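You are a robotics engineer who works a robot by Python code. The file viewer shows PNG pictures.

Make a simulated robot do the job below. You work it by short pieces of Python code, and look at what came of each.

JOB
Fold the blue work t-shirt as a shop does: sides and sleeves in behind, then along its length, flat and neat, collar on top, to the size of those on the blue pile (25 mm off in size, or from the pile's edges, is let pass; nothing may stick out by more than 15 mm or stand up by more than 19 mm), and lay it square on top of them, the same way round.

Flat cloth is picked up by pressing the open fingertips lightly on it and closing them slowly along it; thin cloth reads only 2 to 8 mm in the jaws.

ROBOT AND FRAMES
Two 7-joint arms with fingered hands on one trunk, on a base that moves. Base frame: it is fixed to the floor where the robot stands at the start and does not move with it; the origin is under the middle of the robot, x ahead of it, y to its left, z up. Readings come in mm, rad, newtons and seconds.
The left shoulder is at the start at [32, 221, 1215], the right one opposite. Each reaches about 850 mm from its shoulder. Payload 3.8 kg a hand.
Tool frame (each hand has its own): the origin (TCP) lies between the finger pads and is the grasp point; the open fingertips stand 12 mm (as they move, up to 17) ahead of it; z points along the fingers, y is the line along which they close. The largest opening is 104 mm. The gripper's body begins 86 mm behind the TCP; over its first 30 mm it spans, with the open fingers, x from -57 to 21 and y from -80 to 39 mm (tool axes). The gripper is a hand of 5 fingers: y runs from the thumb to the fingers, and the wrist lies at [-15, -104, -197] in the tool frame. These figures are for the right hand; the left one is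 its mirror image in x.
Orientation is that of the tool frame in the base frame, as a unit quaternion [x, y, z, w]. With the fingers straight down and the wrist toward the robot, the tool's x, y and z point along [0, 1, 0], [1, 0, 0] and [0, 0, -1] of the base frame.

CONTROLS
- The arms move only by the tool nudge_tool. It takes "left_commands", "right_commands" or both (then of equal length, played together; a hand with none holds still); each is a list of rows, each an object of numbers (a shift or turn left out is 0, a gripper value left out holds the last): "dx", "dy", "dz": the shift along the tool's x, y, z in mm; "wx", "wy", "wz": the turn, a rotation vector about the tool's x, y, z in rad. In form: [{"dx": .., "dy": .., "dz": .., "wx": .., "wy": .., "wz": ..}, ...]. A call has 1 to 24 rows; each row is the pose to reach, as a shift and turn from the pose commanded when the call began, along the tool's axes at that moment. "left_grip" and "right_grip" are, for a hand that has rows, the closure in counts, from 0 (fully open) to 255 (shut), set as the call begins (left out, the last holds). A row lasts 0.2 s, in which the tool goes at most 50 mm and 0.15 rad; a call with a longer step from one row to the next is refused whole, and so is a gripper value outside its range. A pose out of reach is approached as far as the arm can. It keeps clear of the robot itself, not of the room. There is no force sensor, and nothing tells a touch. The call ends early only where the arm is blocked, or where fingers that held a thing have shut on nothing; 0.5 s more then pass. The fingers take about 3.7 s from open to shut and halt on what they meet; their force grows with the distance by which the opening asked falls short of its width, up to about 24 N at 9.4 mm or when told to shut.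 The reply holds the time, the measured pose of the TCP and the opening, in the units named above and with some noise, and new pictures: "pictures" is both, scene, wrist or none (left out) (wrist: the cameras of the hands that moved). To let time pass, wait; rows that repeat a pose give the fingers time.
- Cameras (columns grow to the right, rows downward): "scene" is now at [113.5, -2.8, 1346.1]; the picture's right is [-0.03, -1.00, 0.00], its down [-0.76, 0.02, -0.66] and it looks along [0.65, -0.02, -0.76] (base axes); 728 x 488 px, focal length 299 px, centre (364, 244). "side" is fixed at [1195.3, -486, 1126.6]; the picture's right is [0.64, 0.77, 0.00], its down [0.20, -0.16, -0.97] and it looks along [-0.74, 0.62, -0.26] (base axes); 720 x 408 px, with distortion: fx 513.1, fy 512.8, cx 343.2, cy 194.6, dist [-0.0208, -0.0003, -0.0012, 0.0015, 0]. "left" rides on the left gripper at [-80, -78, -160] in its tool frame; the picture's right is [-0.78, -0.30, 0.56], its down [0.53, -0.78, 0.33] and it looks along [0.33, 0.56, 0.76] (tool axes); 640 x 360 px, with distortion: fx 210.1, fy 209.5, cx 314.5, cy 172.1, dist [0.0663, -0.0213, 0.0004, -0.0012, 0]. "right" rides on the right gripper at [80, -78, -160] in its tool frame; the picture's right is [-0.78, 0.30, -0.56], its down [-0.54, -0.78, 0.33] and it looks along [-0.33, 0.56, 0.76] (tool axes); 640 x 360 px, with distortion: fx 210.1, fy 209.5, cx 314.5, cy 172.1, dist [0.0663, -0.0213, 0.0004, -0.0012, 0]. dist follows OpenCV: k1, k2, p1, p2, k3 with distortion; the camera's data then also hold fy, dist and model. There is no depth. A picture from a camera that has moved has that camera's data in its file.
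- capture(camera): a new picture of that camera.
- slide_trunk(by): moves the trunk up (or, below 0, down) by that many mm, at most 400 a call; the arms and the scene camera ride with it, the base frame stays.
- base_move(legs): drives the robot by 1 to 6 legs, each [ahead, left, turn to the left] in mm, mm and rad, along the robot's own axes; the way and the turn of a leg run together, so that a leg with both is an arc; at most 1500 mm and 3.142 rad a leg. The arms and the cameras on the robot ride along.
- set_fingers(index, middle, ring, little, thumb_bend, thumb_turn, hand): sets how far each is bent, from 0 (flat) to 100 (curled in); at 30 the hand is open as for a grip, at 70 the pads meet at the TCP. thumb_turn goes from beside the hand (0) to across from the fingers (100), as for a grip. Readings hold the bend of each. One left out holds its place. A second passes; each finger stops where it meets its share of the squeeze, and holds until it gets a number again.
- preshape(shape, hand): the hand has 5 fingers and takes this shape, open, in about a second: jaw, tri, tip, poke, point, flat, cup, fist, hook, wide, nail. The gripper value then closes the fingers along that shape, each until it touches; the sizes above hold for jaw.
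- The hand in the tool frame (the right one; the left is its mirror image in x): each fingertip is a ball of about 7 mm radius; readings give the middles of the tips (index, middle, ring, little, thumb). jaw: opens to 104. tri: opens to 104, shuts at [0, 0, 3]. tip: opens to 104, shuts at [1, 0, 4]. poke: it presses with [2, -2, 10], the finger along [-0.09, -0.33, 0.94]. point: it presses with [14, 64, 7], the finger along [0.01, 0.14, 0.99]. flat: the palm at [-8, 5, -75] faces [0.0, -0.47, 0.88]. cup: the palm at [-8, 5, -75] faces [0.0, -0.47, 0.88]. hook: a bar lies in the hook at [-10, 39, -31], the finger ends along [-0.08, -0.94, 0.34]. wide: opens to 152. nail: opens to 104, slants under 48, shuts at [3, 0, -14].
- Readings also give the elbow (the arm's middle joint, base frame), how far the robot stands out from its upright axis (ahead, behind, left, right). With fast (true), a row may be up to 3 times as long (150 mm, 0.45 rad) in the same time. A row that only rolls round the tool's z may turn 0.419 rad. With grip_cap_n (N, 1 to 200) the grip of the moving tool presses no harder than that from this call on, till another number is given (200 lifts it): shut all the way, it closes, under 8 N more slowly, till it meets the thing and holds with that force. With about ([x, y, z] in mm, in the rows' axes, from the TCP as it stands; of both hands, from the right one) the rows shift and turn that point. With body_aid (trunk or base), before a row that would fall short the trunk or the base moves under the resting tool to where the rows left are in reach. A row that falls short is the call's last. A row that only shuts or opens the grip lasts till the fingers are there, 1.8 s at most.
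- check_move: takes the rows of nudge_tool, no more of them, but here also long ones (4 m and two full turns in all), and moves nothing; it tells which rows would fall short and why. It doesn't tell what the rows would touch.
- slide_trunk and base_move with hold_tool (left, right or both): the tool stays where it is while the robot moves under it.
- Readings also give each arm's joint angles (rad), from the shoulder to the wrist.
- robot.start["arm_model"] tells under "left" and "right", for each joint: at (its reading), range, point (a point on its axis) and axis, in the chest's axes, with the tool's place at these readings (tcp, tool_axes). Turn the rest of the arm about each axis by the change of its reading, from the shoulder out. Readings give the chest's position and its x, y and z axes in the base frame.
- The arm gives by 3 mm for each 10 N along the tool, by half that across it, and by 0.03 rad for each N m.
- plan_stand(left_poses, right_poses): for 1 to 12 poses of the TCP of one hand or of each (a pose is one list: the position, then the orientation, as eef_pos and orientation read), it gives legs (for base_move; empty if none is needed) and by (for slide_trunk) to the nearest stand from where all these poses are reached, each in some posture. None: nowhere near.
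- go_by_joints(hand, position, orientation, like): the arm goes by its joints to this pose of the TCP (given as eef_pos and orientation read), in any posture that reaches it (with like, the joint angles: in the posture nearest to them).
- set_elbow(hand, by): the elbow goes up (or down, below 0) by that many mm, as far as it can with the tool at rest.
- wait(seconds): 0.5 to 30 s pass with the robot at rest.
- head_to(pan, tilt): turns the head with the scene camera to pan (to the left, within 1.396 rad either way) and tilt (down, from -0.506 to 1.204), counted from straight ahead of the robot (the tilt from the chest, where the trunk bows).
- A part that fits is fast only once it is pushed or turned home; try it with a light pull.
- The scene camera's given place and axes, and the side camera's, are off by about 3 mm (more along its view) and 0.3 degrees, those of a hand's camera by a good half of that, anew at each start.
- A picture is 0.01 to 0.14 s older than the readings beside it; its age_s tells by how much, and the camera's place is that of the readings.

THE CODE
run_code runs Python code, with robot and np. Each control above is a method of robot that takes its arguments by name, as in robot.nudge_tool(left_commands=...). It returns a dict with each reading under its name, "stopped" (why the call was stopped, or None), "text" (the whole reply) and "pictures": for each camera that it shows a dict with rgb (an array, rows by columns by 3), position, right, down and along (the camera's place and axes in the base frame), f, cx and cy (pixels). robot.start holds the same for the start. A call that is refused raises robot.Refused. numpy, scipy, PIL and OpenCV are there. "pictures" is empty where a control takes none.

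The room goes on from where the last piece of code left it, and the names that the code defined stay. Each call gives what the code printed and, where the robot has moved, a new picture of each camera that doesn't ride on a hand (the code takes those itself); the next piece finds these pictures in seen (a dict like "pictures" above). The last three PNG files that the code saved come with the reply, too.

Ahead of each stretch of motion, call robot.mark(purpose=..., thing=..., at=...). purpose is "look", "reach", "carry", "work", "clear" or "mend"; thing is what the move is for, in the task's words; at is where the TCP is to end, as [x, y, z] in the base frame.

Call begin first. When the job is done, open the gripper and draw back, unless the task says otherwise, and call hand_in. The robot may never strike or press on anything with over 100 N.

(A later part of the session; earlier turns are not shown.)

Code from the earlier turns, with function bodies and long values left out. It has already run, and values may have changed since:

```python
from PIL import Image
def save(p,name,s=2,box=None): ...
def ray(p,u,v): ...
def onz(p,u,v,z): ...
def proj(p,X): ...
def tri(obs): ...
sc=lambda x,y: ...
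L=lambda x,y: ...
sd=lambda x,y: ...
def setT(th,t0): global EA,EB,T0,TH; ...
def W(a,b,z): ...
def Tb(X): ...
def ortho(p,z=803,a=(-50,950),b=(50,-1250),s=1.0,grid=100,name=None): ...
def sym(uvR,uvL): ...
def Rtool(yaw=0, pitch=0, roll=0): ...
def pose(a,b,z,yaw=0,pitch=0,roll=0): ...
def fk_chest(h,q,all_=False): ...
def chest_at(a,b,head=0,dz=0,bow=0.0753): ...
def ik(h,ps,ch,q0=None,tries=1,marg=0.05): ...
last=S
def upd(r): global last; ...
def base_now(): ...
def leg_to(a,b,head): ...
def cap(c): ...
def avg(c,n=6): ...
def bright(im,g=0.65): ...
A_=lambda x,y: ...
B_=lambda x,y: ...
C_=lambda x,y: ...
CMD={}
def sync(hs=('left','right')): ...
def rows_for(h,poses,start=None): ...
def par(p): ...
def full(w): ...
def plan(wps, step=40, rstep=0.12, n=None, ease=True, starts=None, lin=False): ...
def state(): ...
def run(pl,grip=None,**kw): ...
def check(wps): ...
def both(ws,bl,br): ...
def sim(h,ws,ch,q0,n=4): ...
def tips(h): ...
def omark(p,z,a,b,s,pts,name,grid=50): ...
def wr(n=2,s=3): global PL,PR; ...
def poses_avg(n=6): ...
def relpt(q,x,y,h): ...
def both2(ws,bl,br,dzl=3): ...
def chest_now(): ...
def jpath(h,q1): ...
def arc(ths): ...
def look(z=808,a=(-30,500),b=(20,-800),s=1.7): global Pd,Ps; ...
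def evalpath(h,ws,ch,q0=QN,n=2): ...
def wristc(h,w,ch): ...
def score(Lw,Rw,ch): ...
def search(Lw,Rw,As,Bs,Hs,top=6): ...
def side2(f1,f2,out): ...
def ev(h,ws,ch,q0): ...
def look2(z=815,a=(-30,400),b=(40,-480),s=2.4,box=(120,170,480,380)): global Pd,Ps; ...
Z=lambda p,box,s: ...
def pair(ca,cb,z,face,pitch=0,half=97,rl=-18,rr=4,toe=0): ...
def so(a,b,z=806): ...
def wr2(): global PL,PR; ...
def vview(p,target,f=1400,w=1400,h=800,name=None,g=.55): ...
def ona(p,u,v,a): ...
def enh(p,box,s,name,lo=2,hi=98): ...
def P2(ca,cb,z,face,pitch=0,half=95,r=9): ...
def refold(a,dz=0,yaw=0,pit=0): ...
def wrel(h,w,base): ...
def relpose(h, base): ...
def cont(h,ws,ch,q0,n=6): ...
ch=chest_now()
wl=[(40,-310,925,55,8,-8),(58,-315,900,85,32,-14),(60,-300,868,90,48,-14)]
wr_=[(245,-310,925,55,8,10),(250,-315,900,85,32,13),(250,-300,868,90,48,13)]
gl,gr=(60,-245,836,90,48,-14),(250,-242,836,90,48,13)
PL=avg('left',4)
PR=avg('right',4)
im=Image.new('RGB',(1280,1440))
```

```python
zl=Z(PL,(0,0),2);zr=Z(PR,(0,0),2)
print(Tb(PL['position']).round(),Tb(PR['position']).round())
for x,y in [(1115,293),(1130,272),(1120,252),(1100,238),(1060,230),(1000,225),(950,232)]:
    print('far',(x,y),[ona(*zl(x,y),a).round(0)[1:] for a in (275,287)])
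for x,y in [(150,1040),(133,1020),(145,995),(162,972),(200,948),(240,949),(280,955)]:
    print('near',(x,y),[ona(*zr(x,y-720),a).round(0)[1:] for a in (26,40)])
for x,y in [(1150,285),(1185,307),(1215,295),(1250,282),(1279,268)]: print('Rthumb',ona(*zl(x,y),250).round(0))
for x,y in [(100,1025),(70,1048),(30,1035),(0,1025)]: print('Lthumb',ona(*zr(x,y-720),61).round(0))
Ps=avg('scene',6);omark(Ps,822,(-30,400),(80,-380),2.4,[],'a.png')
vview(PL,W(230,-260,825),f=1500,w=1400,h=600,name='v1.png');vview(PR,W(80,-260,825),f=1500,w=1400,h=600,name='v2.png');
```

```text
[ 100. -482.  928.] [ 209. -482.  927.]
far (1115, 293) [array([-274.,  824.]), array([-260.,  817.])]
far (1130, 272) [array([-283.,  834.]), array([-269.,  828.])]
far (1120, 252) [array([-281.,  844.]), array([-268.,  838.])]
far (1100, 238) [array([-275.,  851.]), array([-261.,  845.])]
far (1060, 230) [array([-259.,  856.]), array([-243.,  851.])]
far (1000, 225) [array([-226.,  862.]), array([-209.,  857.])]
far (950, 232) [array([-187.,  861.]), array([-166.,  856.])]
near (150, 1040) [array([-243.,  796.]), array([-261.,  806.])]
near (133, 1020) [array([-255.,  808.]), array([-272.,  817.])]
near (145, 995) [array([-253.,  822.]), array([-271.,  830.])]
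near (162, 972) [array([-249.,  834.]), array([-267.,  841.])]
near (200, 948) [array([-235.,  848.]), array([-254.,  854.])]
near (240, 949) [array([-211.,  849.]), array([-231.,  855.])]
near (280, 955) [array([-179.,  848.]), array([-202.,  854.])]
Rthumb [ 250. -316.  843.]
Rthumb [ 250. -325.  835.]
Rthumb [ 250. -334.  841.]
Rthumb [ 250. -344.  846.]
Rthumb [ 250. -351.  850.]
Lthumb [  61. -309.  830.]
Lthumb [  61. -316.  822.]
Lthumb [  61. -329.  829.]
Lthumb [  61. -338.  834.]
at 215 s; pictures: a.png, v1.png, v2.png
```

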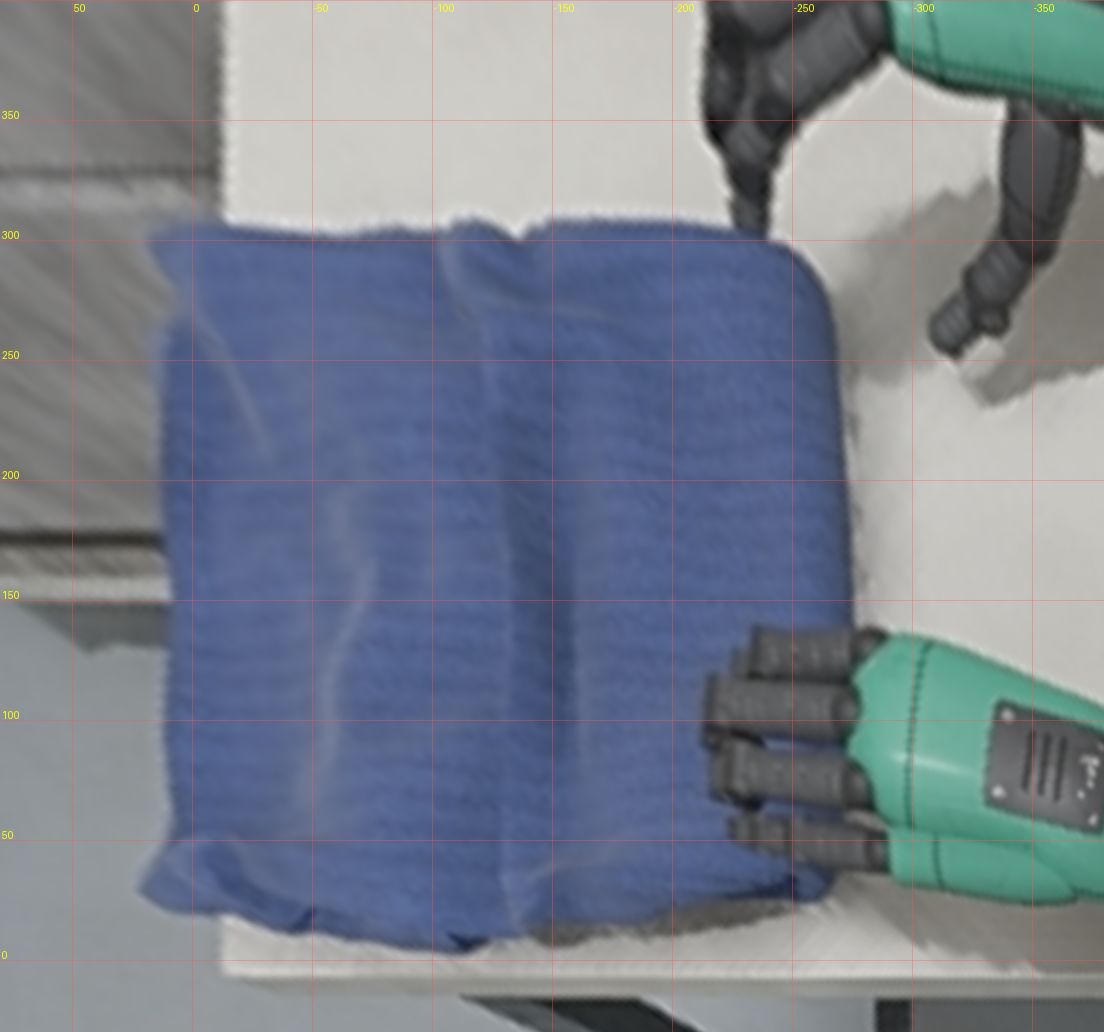

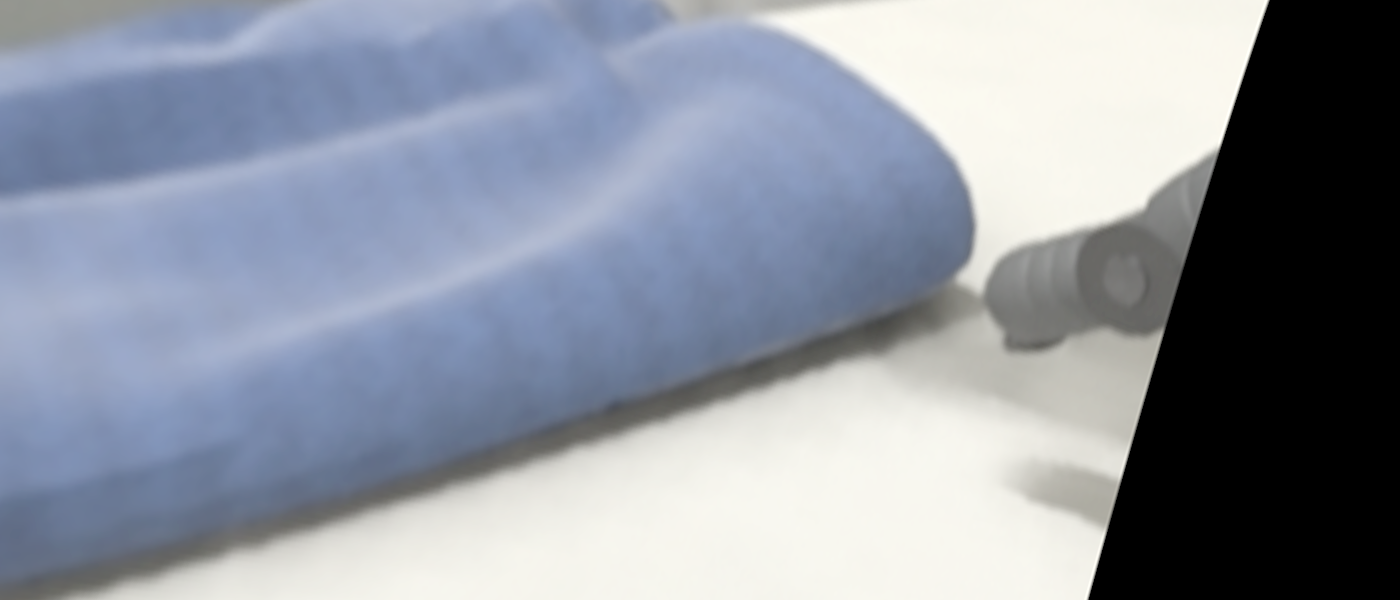

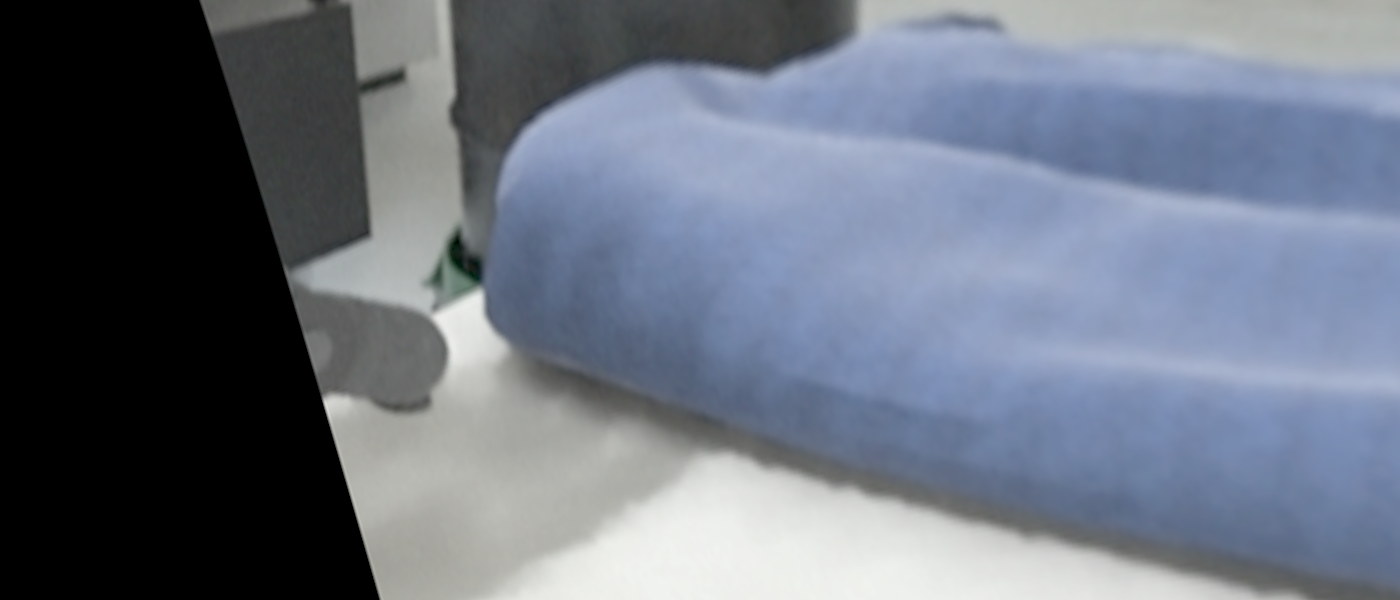

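```python
r=run(plan({'left':[(60,-284,848,90,48,-14),(60,-264,840,90,48,-14)],'right':[(251,-280,848,90,48,13),(251,-257,840,90,48,13)]},step=12),grip=135)
state();print(tips('left').round(0),tips('right').round(0))
PL=avg('left',4);PR=avg('right',4)
vview(PL,W(250,-262,830),f=1700,w=700,h=500,name='v1.png');vview(PR,W(60,-262,830),f=1700,w=700,h=500,name='v2.png');side2('v2.png','v1.png','v.png');wr2()
```

```text
left meas [  59.5 -264.7  840.3   89.7   48.2  -13.8] cmd [  60. -264.  840.   90.   48.  -14.] gap 48.8 q [ 0.64 -0.04 -1.5   1.27 -0.87 -1.85  1.94] elbow [-290. -337.  972.]
right meas [ 251.2 -257.3  840.1   89.5   47.9   13.2] cmd [ 251. -257.  840.   90.   48.   13.] gap 48.4 q [ 0.46  0.44 -0.25  1.03  2.14 -0.9  -1.61] elbow [  88. -695.  980.]
base [-272.3 -597.    49.9] chest z 1218.7 clock 217.0
[[  66. -241.  862.]
 [  49. -239.  861.]
 [  32. -238.  860.]
 [  15. -242.  867.]
 [  59. -284.  814.]] [[ 245. -234.  862.]
 [ 261. -232.  859.]
 [ 278. -231.  859.]
 [ 295. -236.  867.]
 [ 250. -277.  814.]]
at 217 s; pictures: scene, side, v2.png, v.png, wr.png
```

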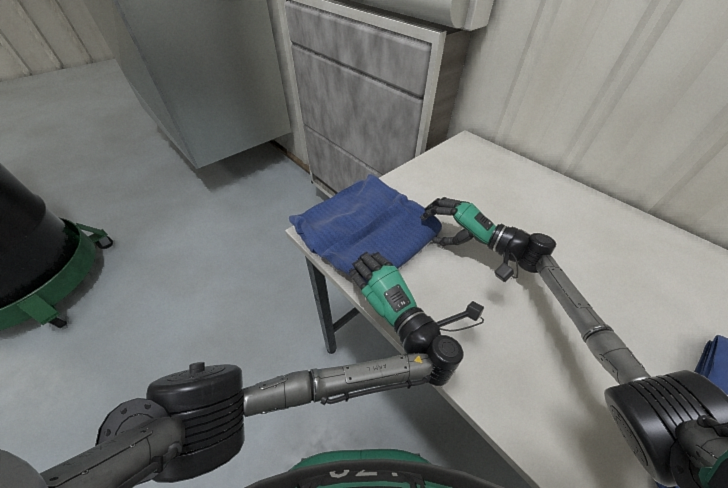

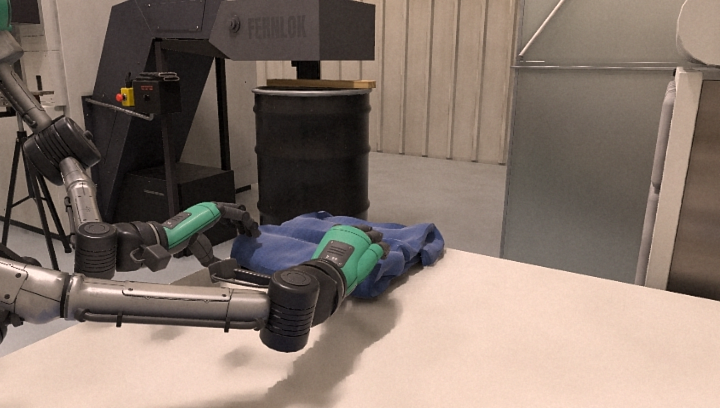

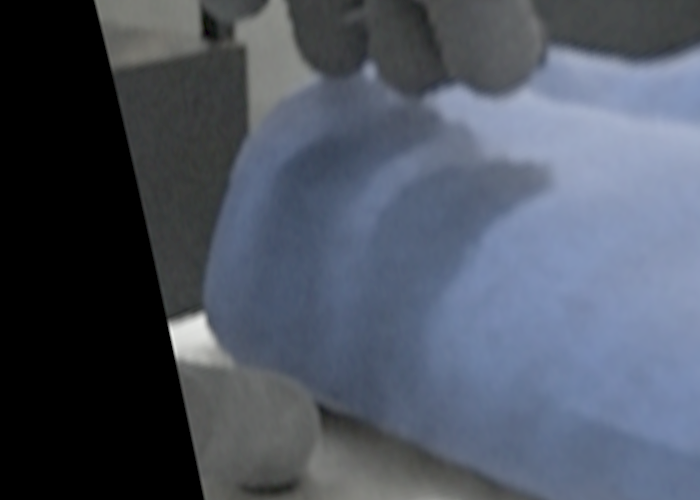

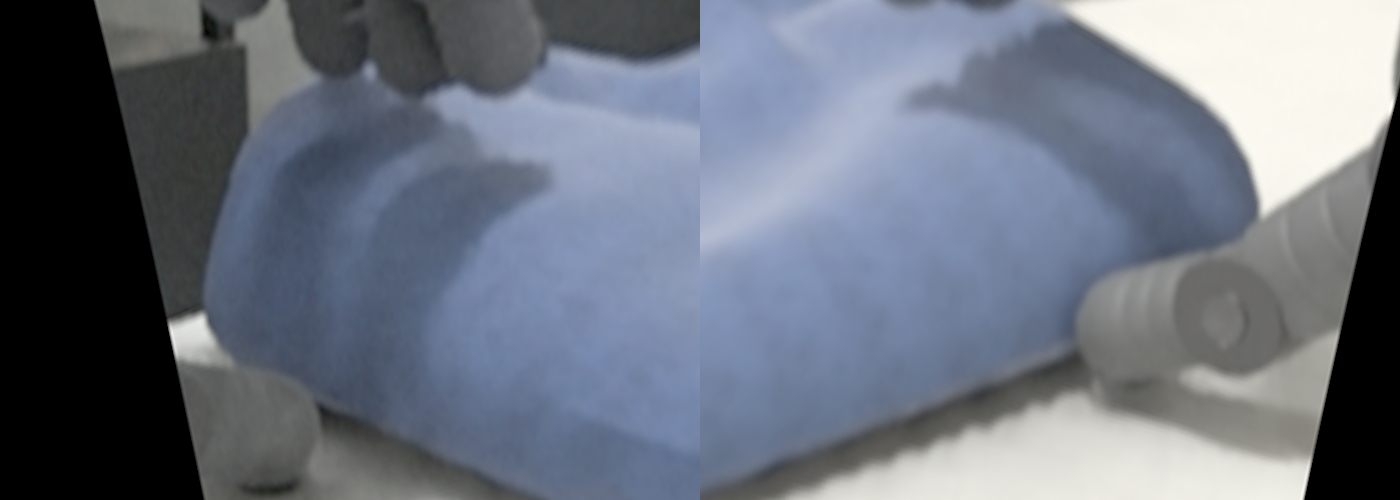

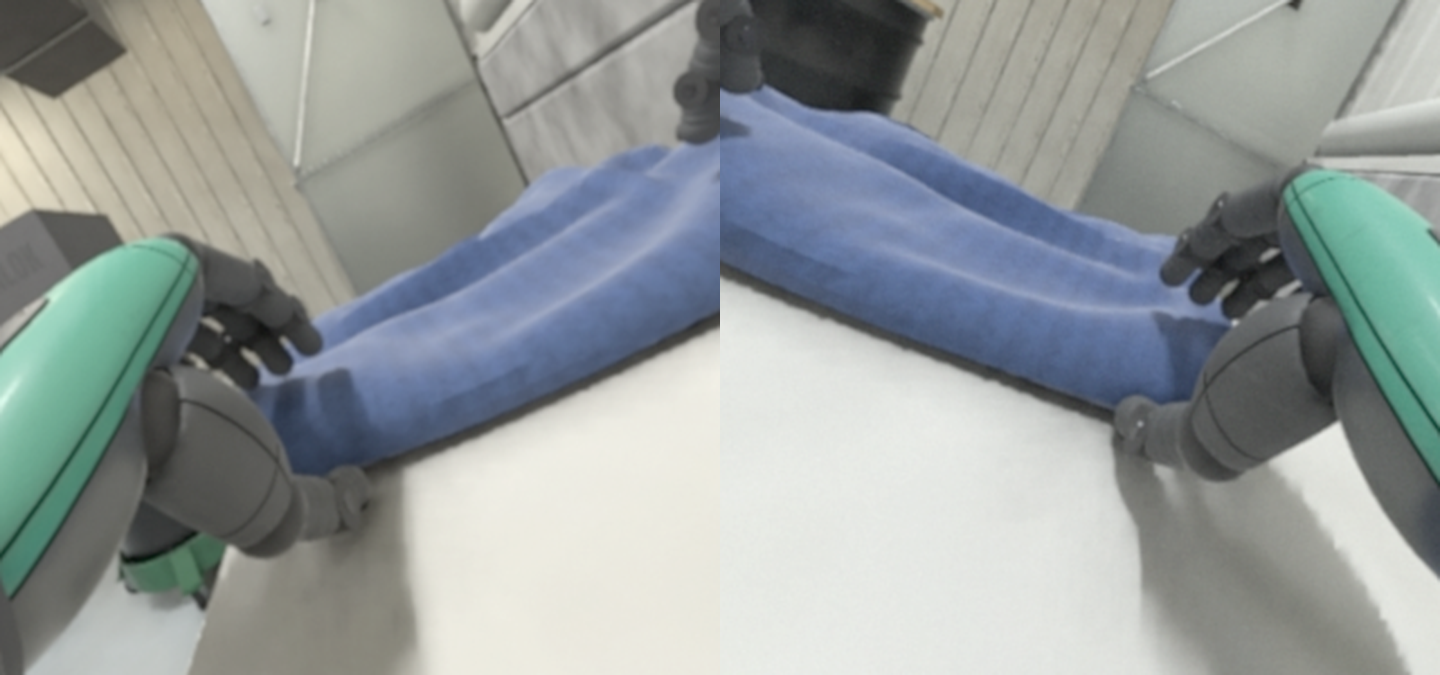

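```python
r=run(plan({'left':[(60,-254,840.5,90,48,-14)],'right':[(251,-250,838.5,90,48,13)]},n=2,ease=False))
r=run(plan({'left':[(60,-253,836,90,48,-14)],'right':[(251,-249,835,90,48,13)]},n=10,ease=False),grip=255)
state();print(tips('left').round(0),tips('right').round(0))
PL=avg('left',4);PR=avg('right',4)
vview(PL,W(250,-250,835),f=1500,w=700,h=600,name='v1.png');vview(PR,W(60,-250,835),f=1500,w=700,h=600,name='v2.png');side2('v2.png','v1.png','v.png');wr2()
Ps=avg('scene',6);omark(Ps,822,(-30,400),(80,-380),2.4,[],'a.png')
```

```text
left meas [  59.6 -253.5  836.6   89.8   48.2  -14. ] cmd [  60. -253.  836.   90.   48.  -14.] gap 0.0 q [ 0.65 -0.02 -1.49  1.26 -0.86 -1.83  1.95] elbow [-292. -333.  973.]
right meas [ 251.5 -249.9  835.9   89.6   48.    13.3] cmd [ 251. -249.  835.   90.   48.   13.] gap 0.0 q [ 0.49  0.42 -0.26  0.98  2.14 -0.91 -1.64] elbow [  89. -685.  981.]
base [-272.3 -597.    49.9] chest z 1218.7 clock 222.5
[[  66. -248.  838.]
 [  56. -245.  835.]
 [  33. -247.  832.]
 [  16. -253.  840.]
 [  61. -259.  826.]] [[ 244. -247.  836.]
 [ 260. -242.  833.]
 [ 279. -244.  832.]
 [ 295. -251.  838.]
 [ 250. -257.  823.]]
at 228 s; pictures: scene, side, v.png, wr.png, a.png
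```

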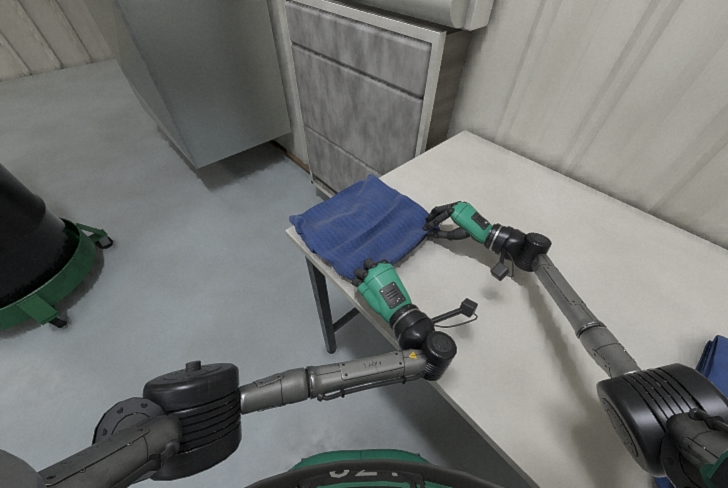

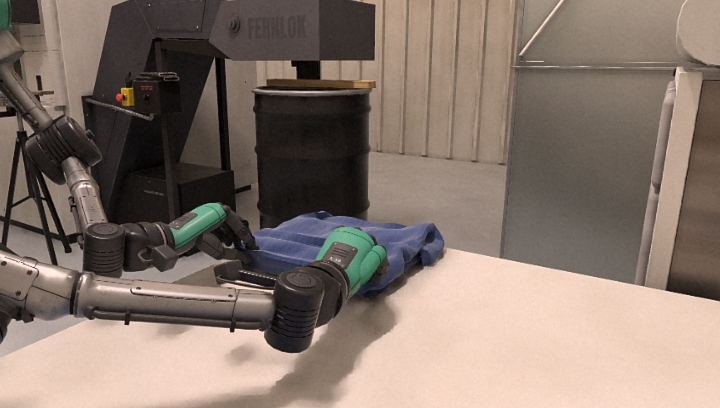

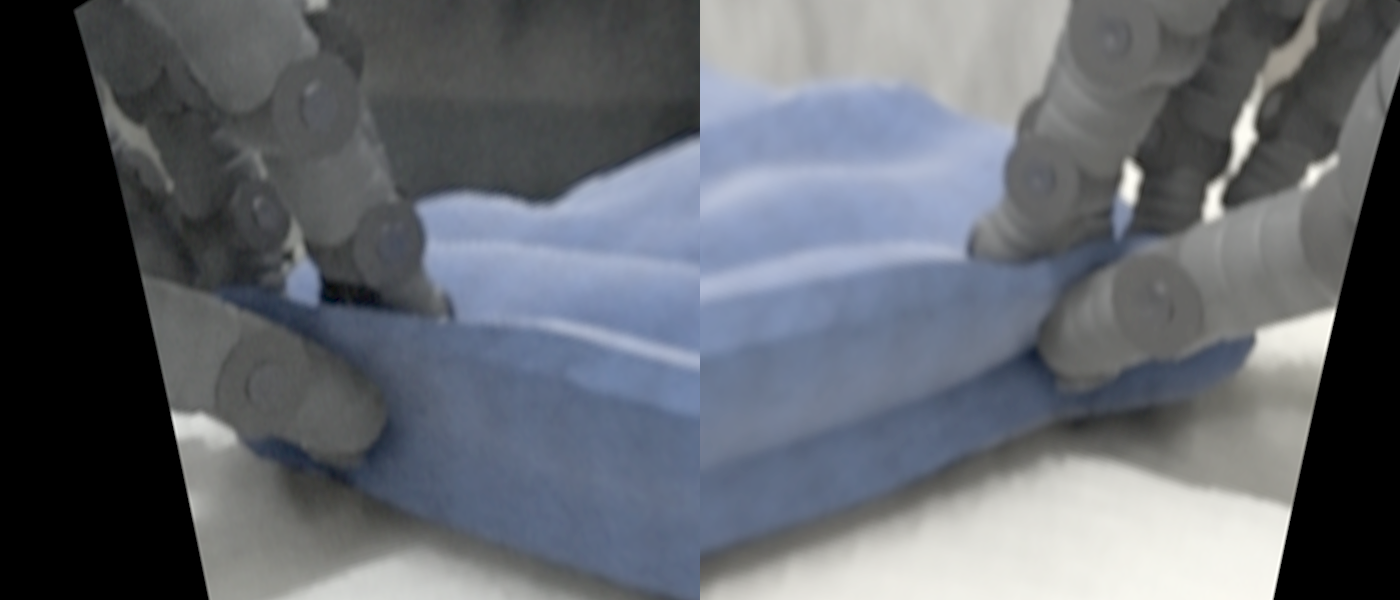

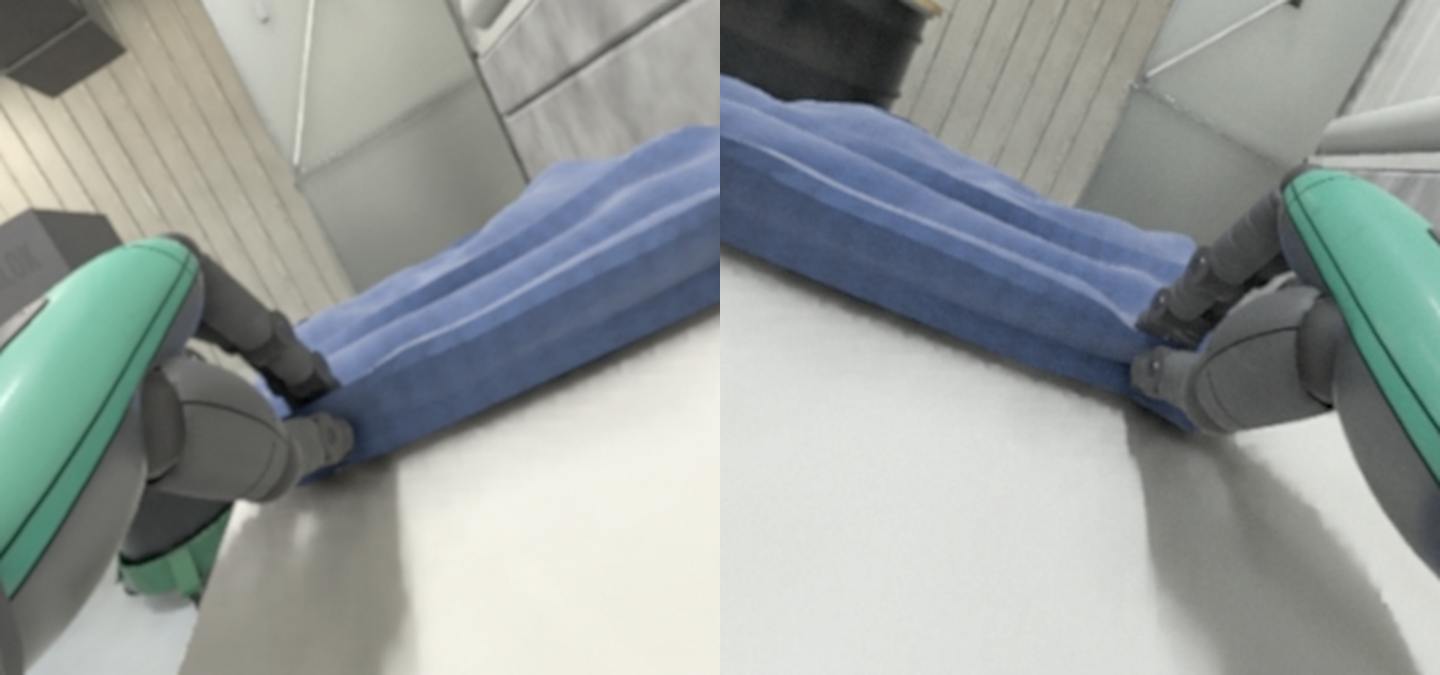

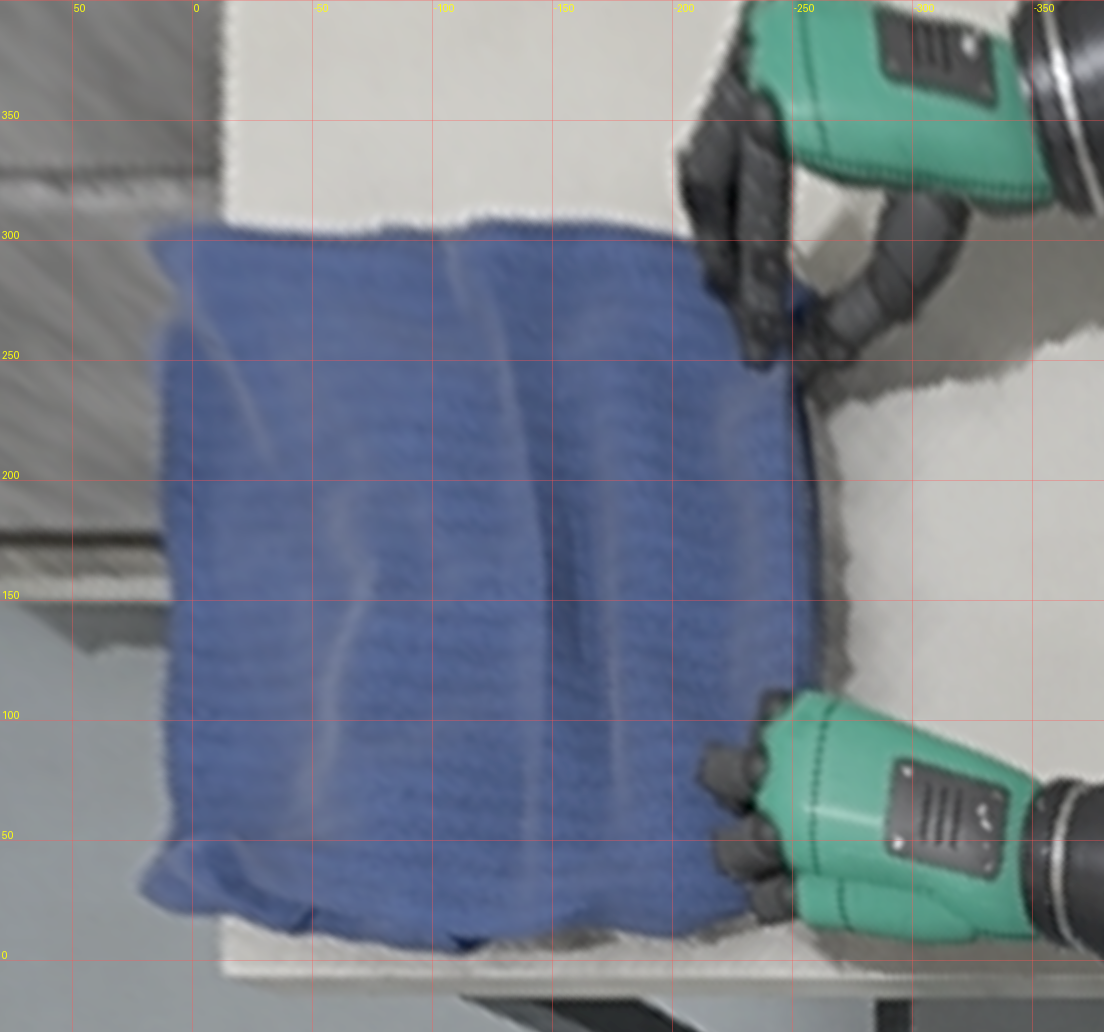

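```python
seq=[pair(155.5,-246,895,90,28,95.5,-14,13),pair(154,-232,1010,88,6,95.5,-14,11),pair(140,-225,1130,80,0,95.5,-12,9),pair(95,-235,1215,68,0,95.5,-10,8)]
wl=[s[0] for s in seq];wr_=[s[1] for s in seq];ch=chest_now()
for h,w in(('left',wl),('right',wr_)):
    em,Q=cont(h,[par(CMD[h])]+w,ch,last[h+'_joint angles']);print(h,em,'\n',Q[::6].round(2))
check({'left':wl,'right':wr_})
```

```text
left 61.108432262763515 
 [[ 0.65 -0.02 -1.49  1.25 -0.86 -1.82  1.96]
 [ 0.67  0.07 -1.25  1.63 -0.59 -1.84  1.73]
 [ 0.67 -0.09 -0.76  1.84 -0.4  -1.96  1.27]
 [ 0.75 -0.35 -0.42  1.89 -0.51 -1.96  0.76]
 [ 0.86 -0.35 -0.3   2.01 -0.41 -1.96  0.45]]
right 0.0002716834128903627 
 [[ 0.5   0.41 -0.26  0.97  2.14 -0.92 -1.64]
 [ 0.66  0.68 -0.57  1.3   1.78 -0.76 -0.87]
 [ 1.11  0.69 -0.8   1.34  1.41 -1.16 -0.22]
 [ 1.38  0.66 -0.83  1.4   1.32 -1.43  0.11]
 [ 1.51  0.69 -0.81  1.63  1.26 -1.62  0.52]]
every row is in reach
left fingertips at the last pose, as now bent (base frame): [[442.0, -62.0, 1211.0], [431.0, -62.0, 1208.0], [408.0, -63.0, 1209.0], [392.0, -61.0, 1220.0], [436.0, -78.0, 1212.0]]
right fingertips at the last pose, as now bent (base frame): [[619.0, -77.0, 1213.0], [636.0, -76.0, 1209.0], [654.0, -80.0, 1211.0], [669.0, -81.0, 1222.0], [625.0, -93.0, 1212.0]]
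at 228 s; pictures: scene, side
```

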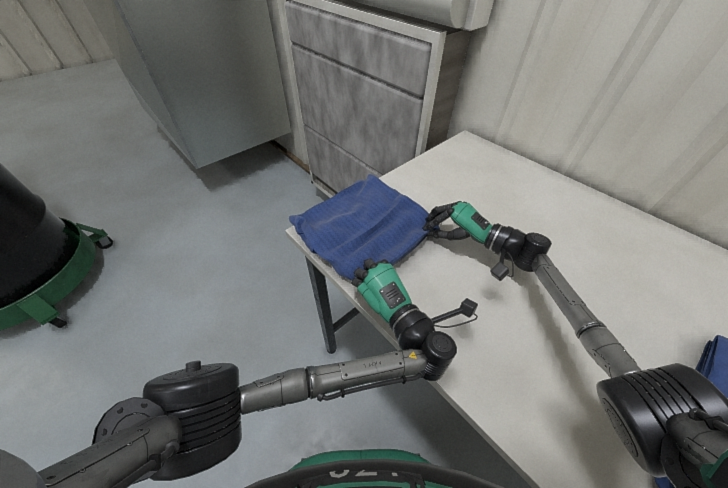

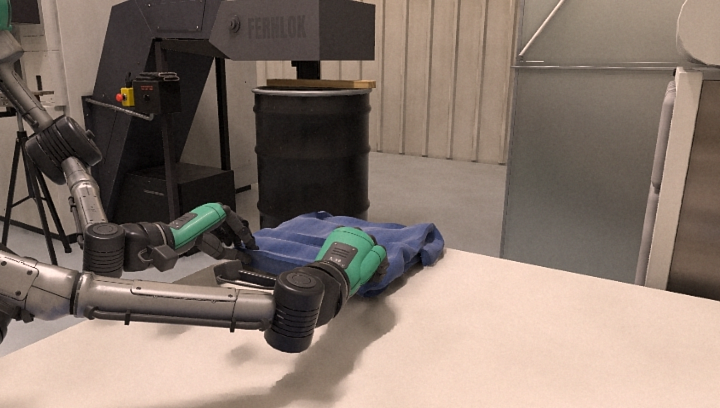

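```python
b0=base_now()
for dz in (50,80):
  ch=chest_at(*b0,dz)
  for pm,rl in [(0,-14),(-12,-16),(-20,-20)]:
    seq=[pair(155.5,-240,836+dz+40,89,22,95.5,rl,13),pair(152,-228,1040,84,pm,95.5,rl,11),pair(135,-222,1140,76,pm,95.5,rl,9),pair(95,-235,1225,66,pm/2,95.5,-10,8)]
    wl=[s[0] for s in seq];wr_=[s[1] for s in seq]
    for h,w in(('left',wl),('right',wr_)):
        em,Q=cont(h,[par(CMD[h])+[0,0,dz,0,0,0]]+w,ch,last[h+'_joint angles']);print(dz,pm,rl,h,round(em),'q6',Q[::3,5].round(2),'end',Q[-1].round(2))
```

```text
50 0 -14 left 46 q6 [-1.84 -1.8  -1.78 -1.84 -1.94 -1.96 -1.96 -1.96 -1.96] end [ 0.77 -0.35 -0.31  2.05 -0.42 -1.96  0.43]
50 0 -14 right 0 q6 [-0.91 -0.75 -0.77 -0.94 -1.21 -1.28 -1.37 -1.47 -1.58] end [ 1.4   0.73 -0.8   1.74  1.21 -1.58  0.58]
50 -12 -16 left 0 q6 [-1.84 -1.79 -1.76 -1.82 -1.95 -1.96 -1.96 -1.96 -1.96] end [ 1.51  0.46 -0.94  1.84  1.   -1.96  1.41]
50 -12 -16 right 0 q6 [-0.91 -0.75 -0.77 -1.04 -1.4  -1.48 -1.56 -1.61 -1.67] end [ 1.46  0.68 -0.83  1.63  1.25 -1.67  0.56]
50 -20 -20 left 0 q6 [-1.84 -1.77 -1.71 -1.77 -1.92 -1.96 -1.96 -1.96 -1.96] end [ 1.53  0.45 -0.94  1.79  1.07 -1.96  1.41]
50 -20 -20 right 0 q6 [-0.91 -0.75 -0.77 -1.11 -1.51 -1.59 -1.67 -1.69 -1.72] end [ 1.49  0.64 -0.85  1.56  1.27 -1.72  0.54]
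80 0 -14 left 0 q6 [-1.84 -1.8  -1.78 -1.81 -1.87 -1.94 -1.96 -1.96 -1.96] end [ 1.37  0.46 -0.91  1.96  0.8  -1.96  1.4 ]
80 0 -14 right 0 q6 [-0.91 -0.75 -0.77 -0.92 -1.15 -1.22 -1.31 -1.41 -1.53] end [ 1.33  0.76 -0.8   1.78  1.17 -1.53  0.59]
80 -12 -16 left 0 q6 [-1.84 -1.79 -1.76 -1.79 -1.88 -1.96 -1.96 -1.96 -1.96] end [ 1.4   0.45 -0.91  1.89  0.91 -1.96  1.4 ]
80 -12 -16 right 0 q6 [-0.91 -0.75 -0.77 -1.02 -1.35 -1.43 -1.51 -1.56 -1.62] end [ 1.39  0.7  -0.83  1.68  1.22 -1.62  0.57]
80 -20 -20 left 0 q6 [-1.84 -1.77 -1.71 -1.73 -1.85 -1.94 -1.96 -1.96 -1.96] end [ 1.42  0.45 -0.91  1.83  0.98 -1.96  1.4 ]
80 -20 -20 right 0 q6 [-0.91 -0.75 -0.77 -1.09 -1.46 -1.54 -1.63 -1.64 -1.68] end [ 1.42  0.66 -0.85  1.61  1.24 -1.68  0.55]
at 228 s; pictures: none, as the robot has not moved
```

```python
robot.mark(purpose='carry',thing='folded blue t-shirt',at=list(map(float,W(445,-825,860))))
r=upd(robot.slide_trunk(by=60));sync();state()
seq=[pair(155.5,-240,945,88,20,95.5,-16,13),pair(152,-226,1040,83,-12,95.5,-16,11),pair(138,-220,1140,76,-12,95.5,-15,9),pair(110,-230,1225,68,-6,95.5,-10,8)]
wl=[s[0] for s in seq];wr_=[s[1] for s in seq]
check({'left':wl,'right':wr_})
r=run(plan({'left':wl,'right':wr_},step=24,rstep=0.11))
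state();Pd=avg('side',6);save(bright(Pd['rgb'],.55),'c.png',3.6,(130,0,480,330))
Ps=avg('scene',4);save(bright(Ps['rgb'],.6),'s.png',2)
```

```text
left meas [  59.4 -253.7  895.    90.1   48.1  -14.1] cmd [  59.4 -253.7  895.    90.1   48.1  -14.1] gap 0.0 q [ 0.33 -0.12 -1.09  1.21 -1.3  -1.56  1.85] elbow [-321. -408. 1009.]
right meas [ 250.8 -248.8  894.1   89.7   48.    13.4] cmd [ 250.8 -248.8  894.1   89.7   48.    13.4] gap 0.0 q [ 0.51  0.18  0.16  0.86  1.67 -1.12 -1.61] elbow [  53. -642. 1038.]
base [-272.3 -597.    49.9] chest z 1279.6 clock 229.8
every row is in reach
left fingertips at the last pose, as now bent (base frame): [[456.0, -52.0, 1222.0], [444.0, -52.0, 1219.0], [421.0, -53.0, 1220.0], [405.0, -50.0, 1231.0], [449.0, -68.0, 1224.0]]
right fingertips at the last pose, as now bent (base frame): [[630.0, -68.0, 1223.0], [647.0, -68.0, 1220.0], [665.0, -72.0, 1222.0], [681.0, -72.0, 1233.0], [636.0, -85.0, 1224.0]]
left meas [  22.4 -193.4 1226.5   68.2   -6.4  -10. ] cmd [  21.5 -194.2 1225.    68.    -6.   -10. ] gap 0.0 q [ 1.35  0.32 -0.83  1.73  0.79 -2.01  1.31] elbow [-305. -183. 1227.]
right meas [ 197.5 -266.5 1226.5   68.    -5.9    7.8] cmd [ 198.5 -265.8 1225.    68.    -6.     8. ] gap 0.0 q [ 1.22  0.41 -0.47  1.5   0.9  -1.84  0.31] elbow [ 157. -592. 1201.]
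base [-272.3 -597.    49.9] chest z 1279.8 clock 234.5
at 236 s; pictures: scene, side, c.png, s.png
```

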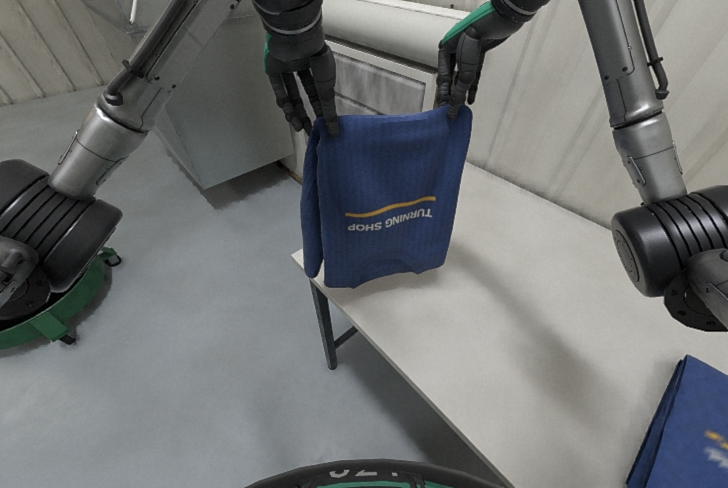

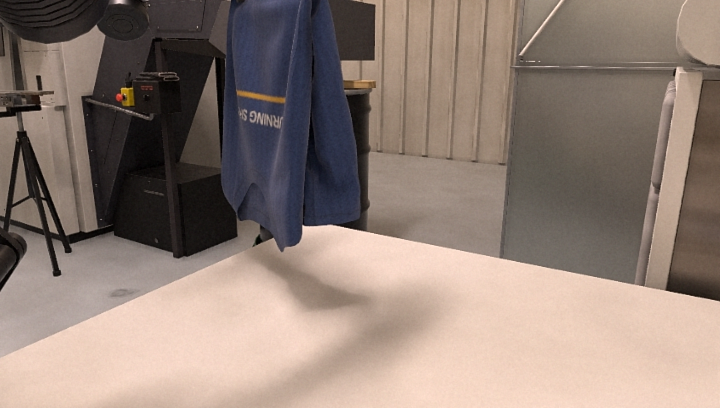

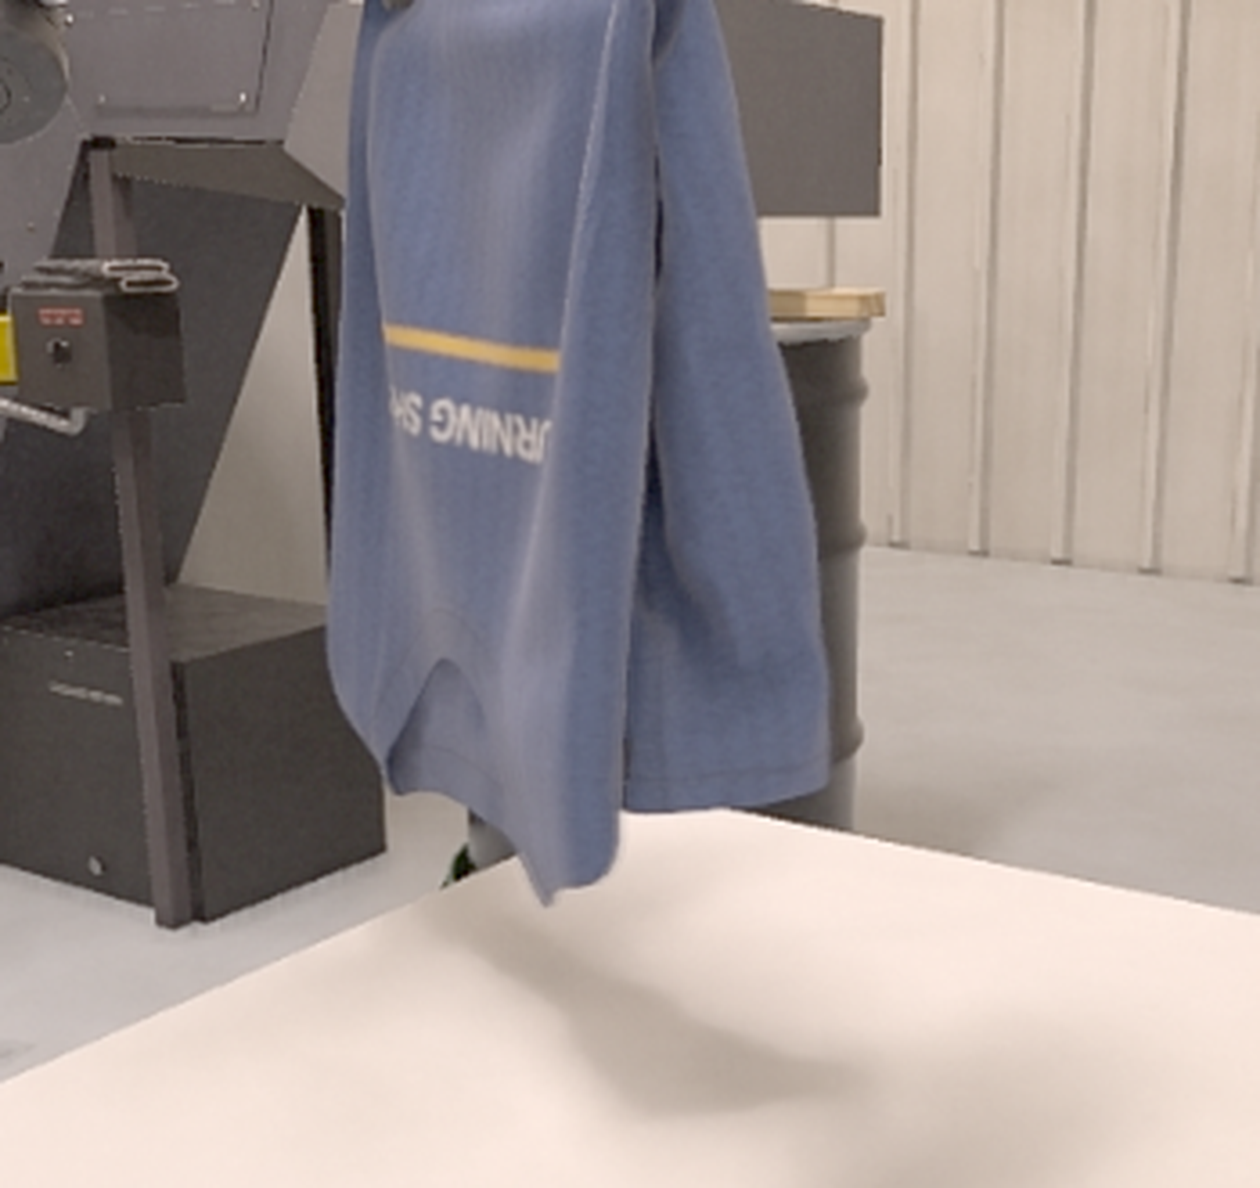

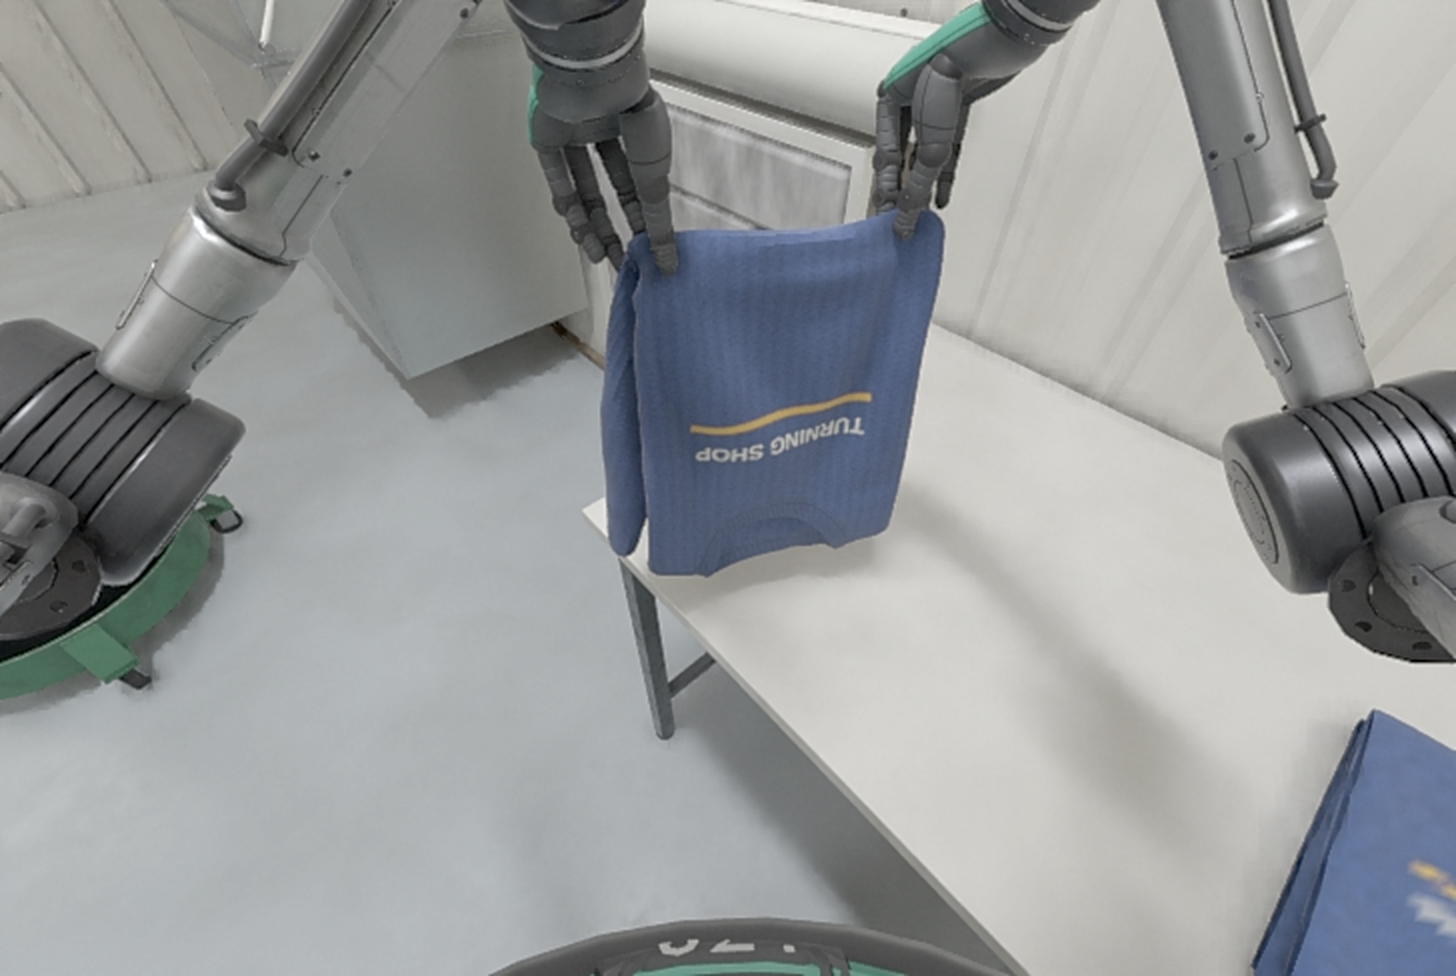

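```python
Pd=avg('side',10);Ps=avg('scene',10);PL=avg('left',6);PR=avg('right',6)
zd=Z(Pd,(130,0),3.6);zs=Z(Ps,(0,0),2)
C=np.array([110,-230]);f=np.radians(68);ef=np.array([np.cos(f),np.sin(f)]);el=np.array([-np.sin(f),np.cos(f)])
def loc(X): t=Tb(X);d=t[:2]-C;return np.array([d@ef,d@el,t[2]-1226]).round(0)
for nm,a,b in [('neckL',(392,795),(708,576)),('neckR',(548,905),(836,547)),('shR',(612,875),(887,530)),('shL',(332,690),(652,572)),('barL',(385,333),(691,429)),('neckfront',(445,660),(775,517))]:
    X,res=tri([zd(*a),zs(*b)]);print(nm,loc(X),res)
o,d=ray(*zd(828,790))
for t in (700,740,780,820,860): print(t,loc(o+d*t))
save(bright(PL['rgb'],.6),'l.png',2.2);save(bright(PR['rgb'],.6),'r.png',2.2)
enh(Ps,(280,95,490,300),6,'s.png')
```

```text
neckL [ -37.   78. -355.] [array([ 2.8, -2.4]), array([0.3, 2.8])]
neckR [ -43.  -75. -361.] [array([ 2.3, -2. ]), array([0.2, 1.9])]
shR [ -52. -131. -334.] [array([-0.9,  0.8]), array([-0.1, -0.7])]
shL [ -39.  138. -317.] [array([ 2.7, -2.3]), array([0.3, 3. ])]
barL [ -28.   85. -147.] [array([ 1.6, -2. ]), array([-0. ,  2.4])]
neckfront [ -43.    6. -276.] [array([ 2.3, -2.2]), array([0.2, 2.4])]
700 [  33. -152. -310.]
740 [  56. -122. -322.]
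780 [  79.  -92. -334.]
820 [ 103.  -62. -346.]
860 [ 126.  -32. -358.]
at 236 s; pictures: l.png, r.png, s.png
```

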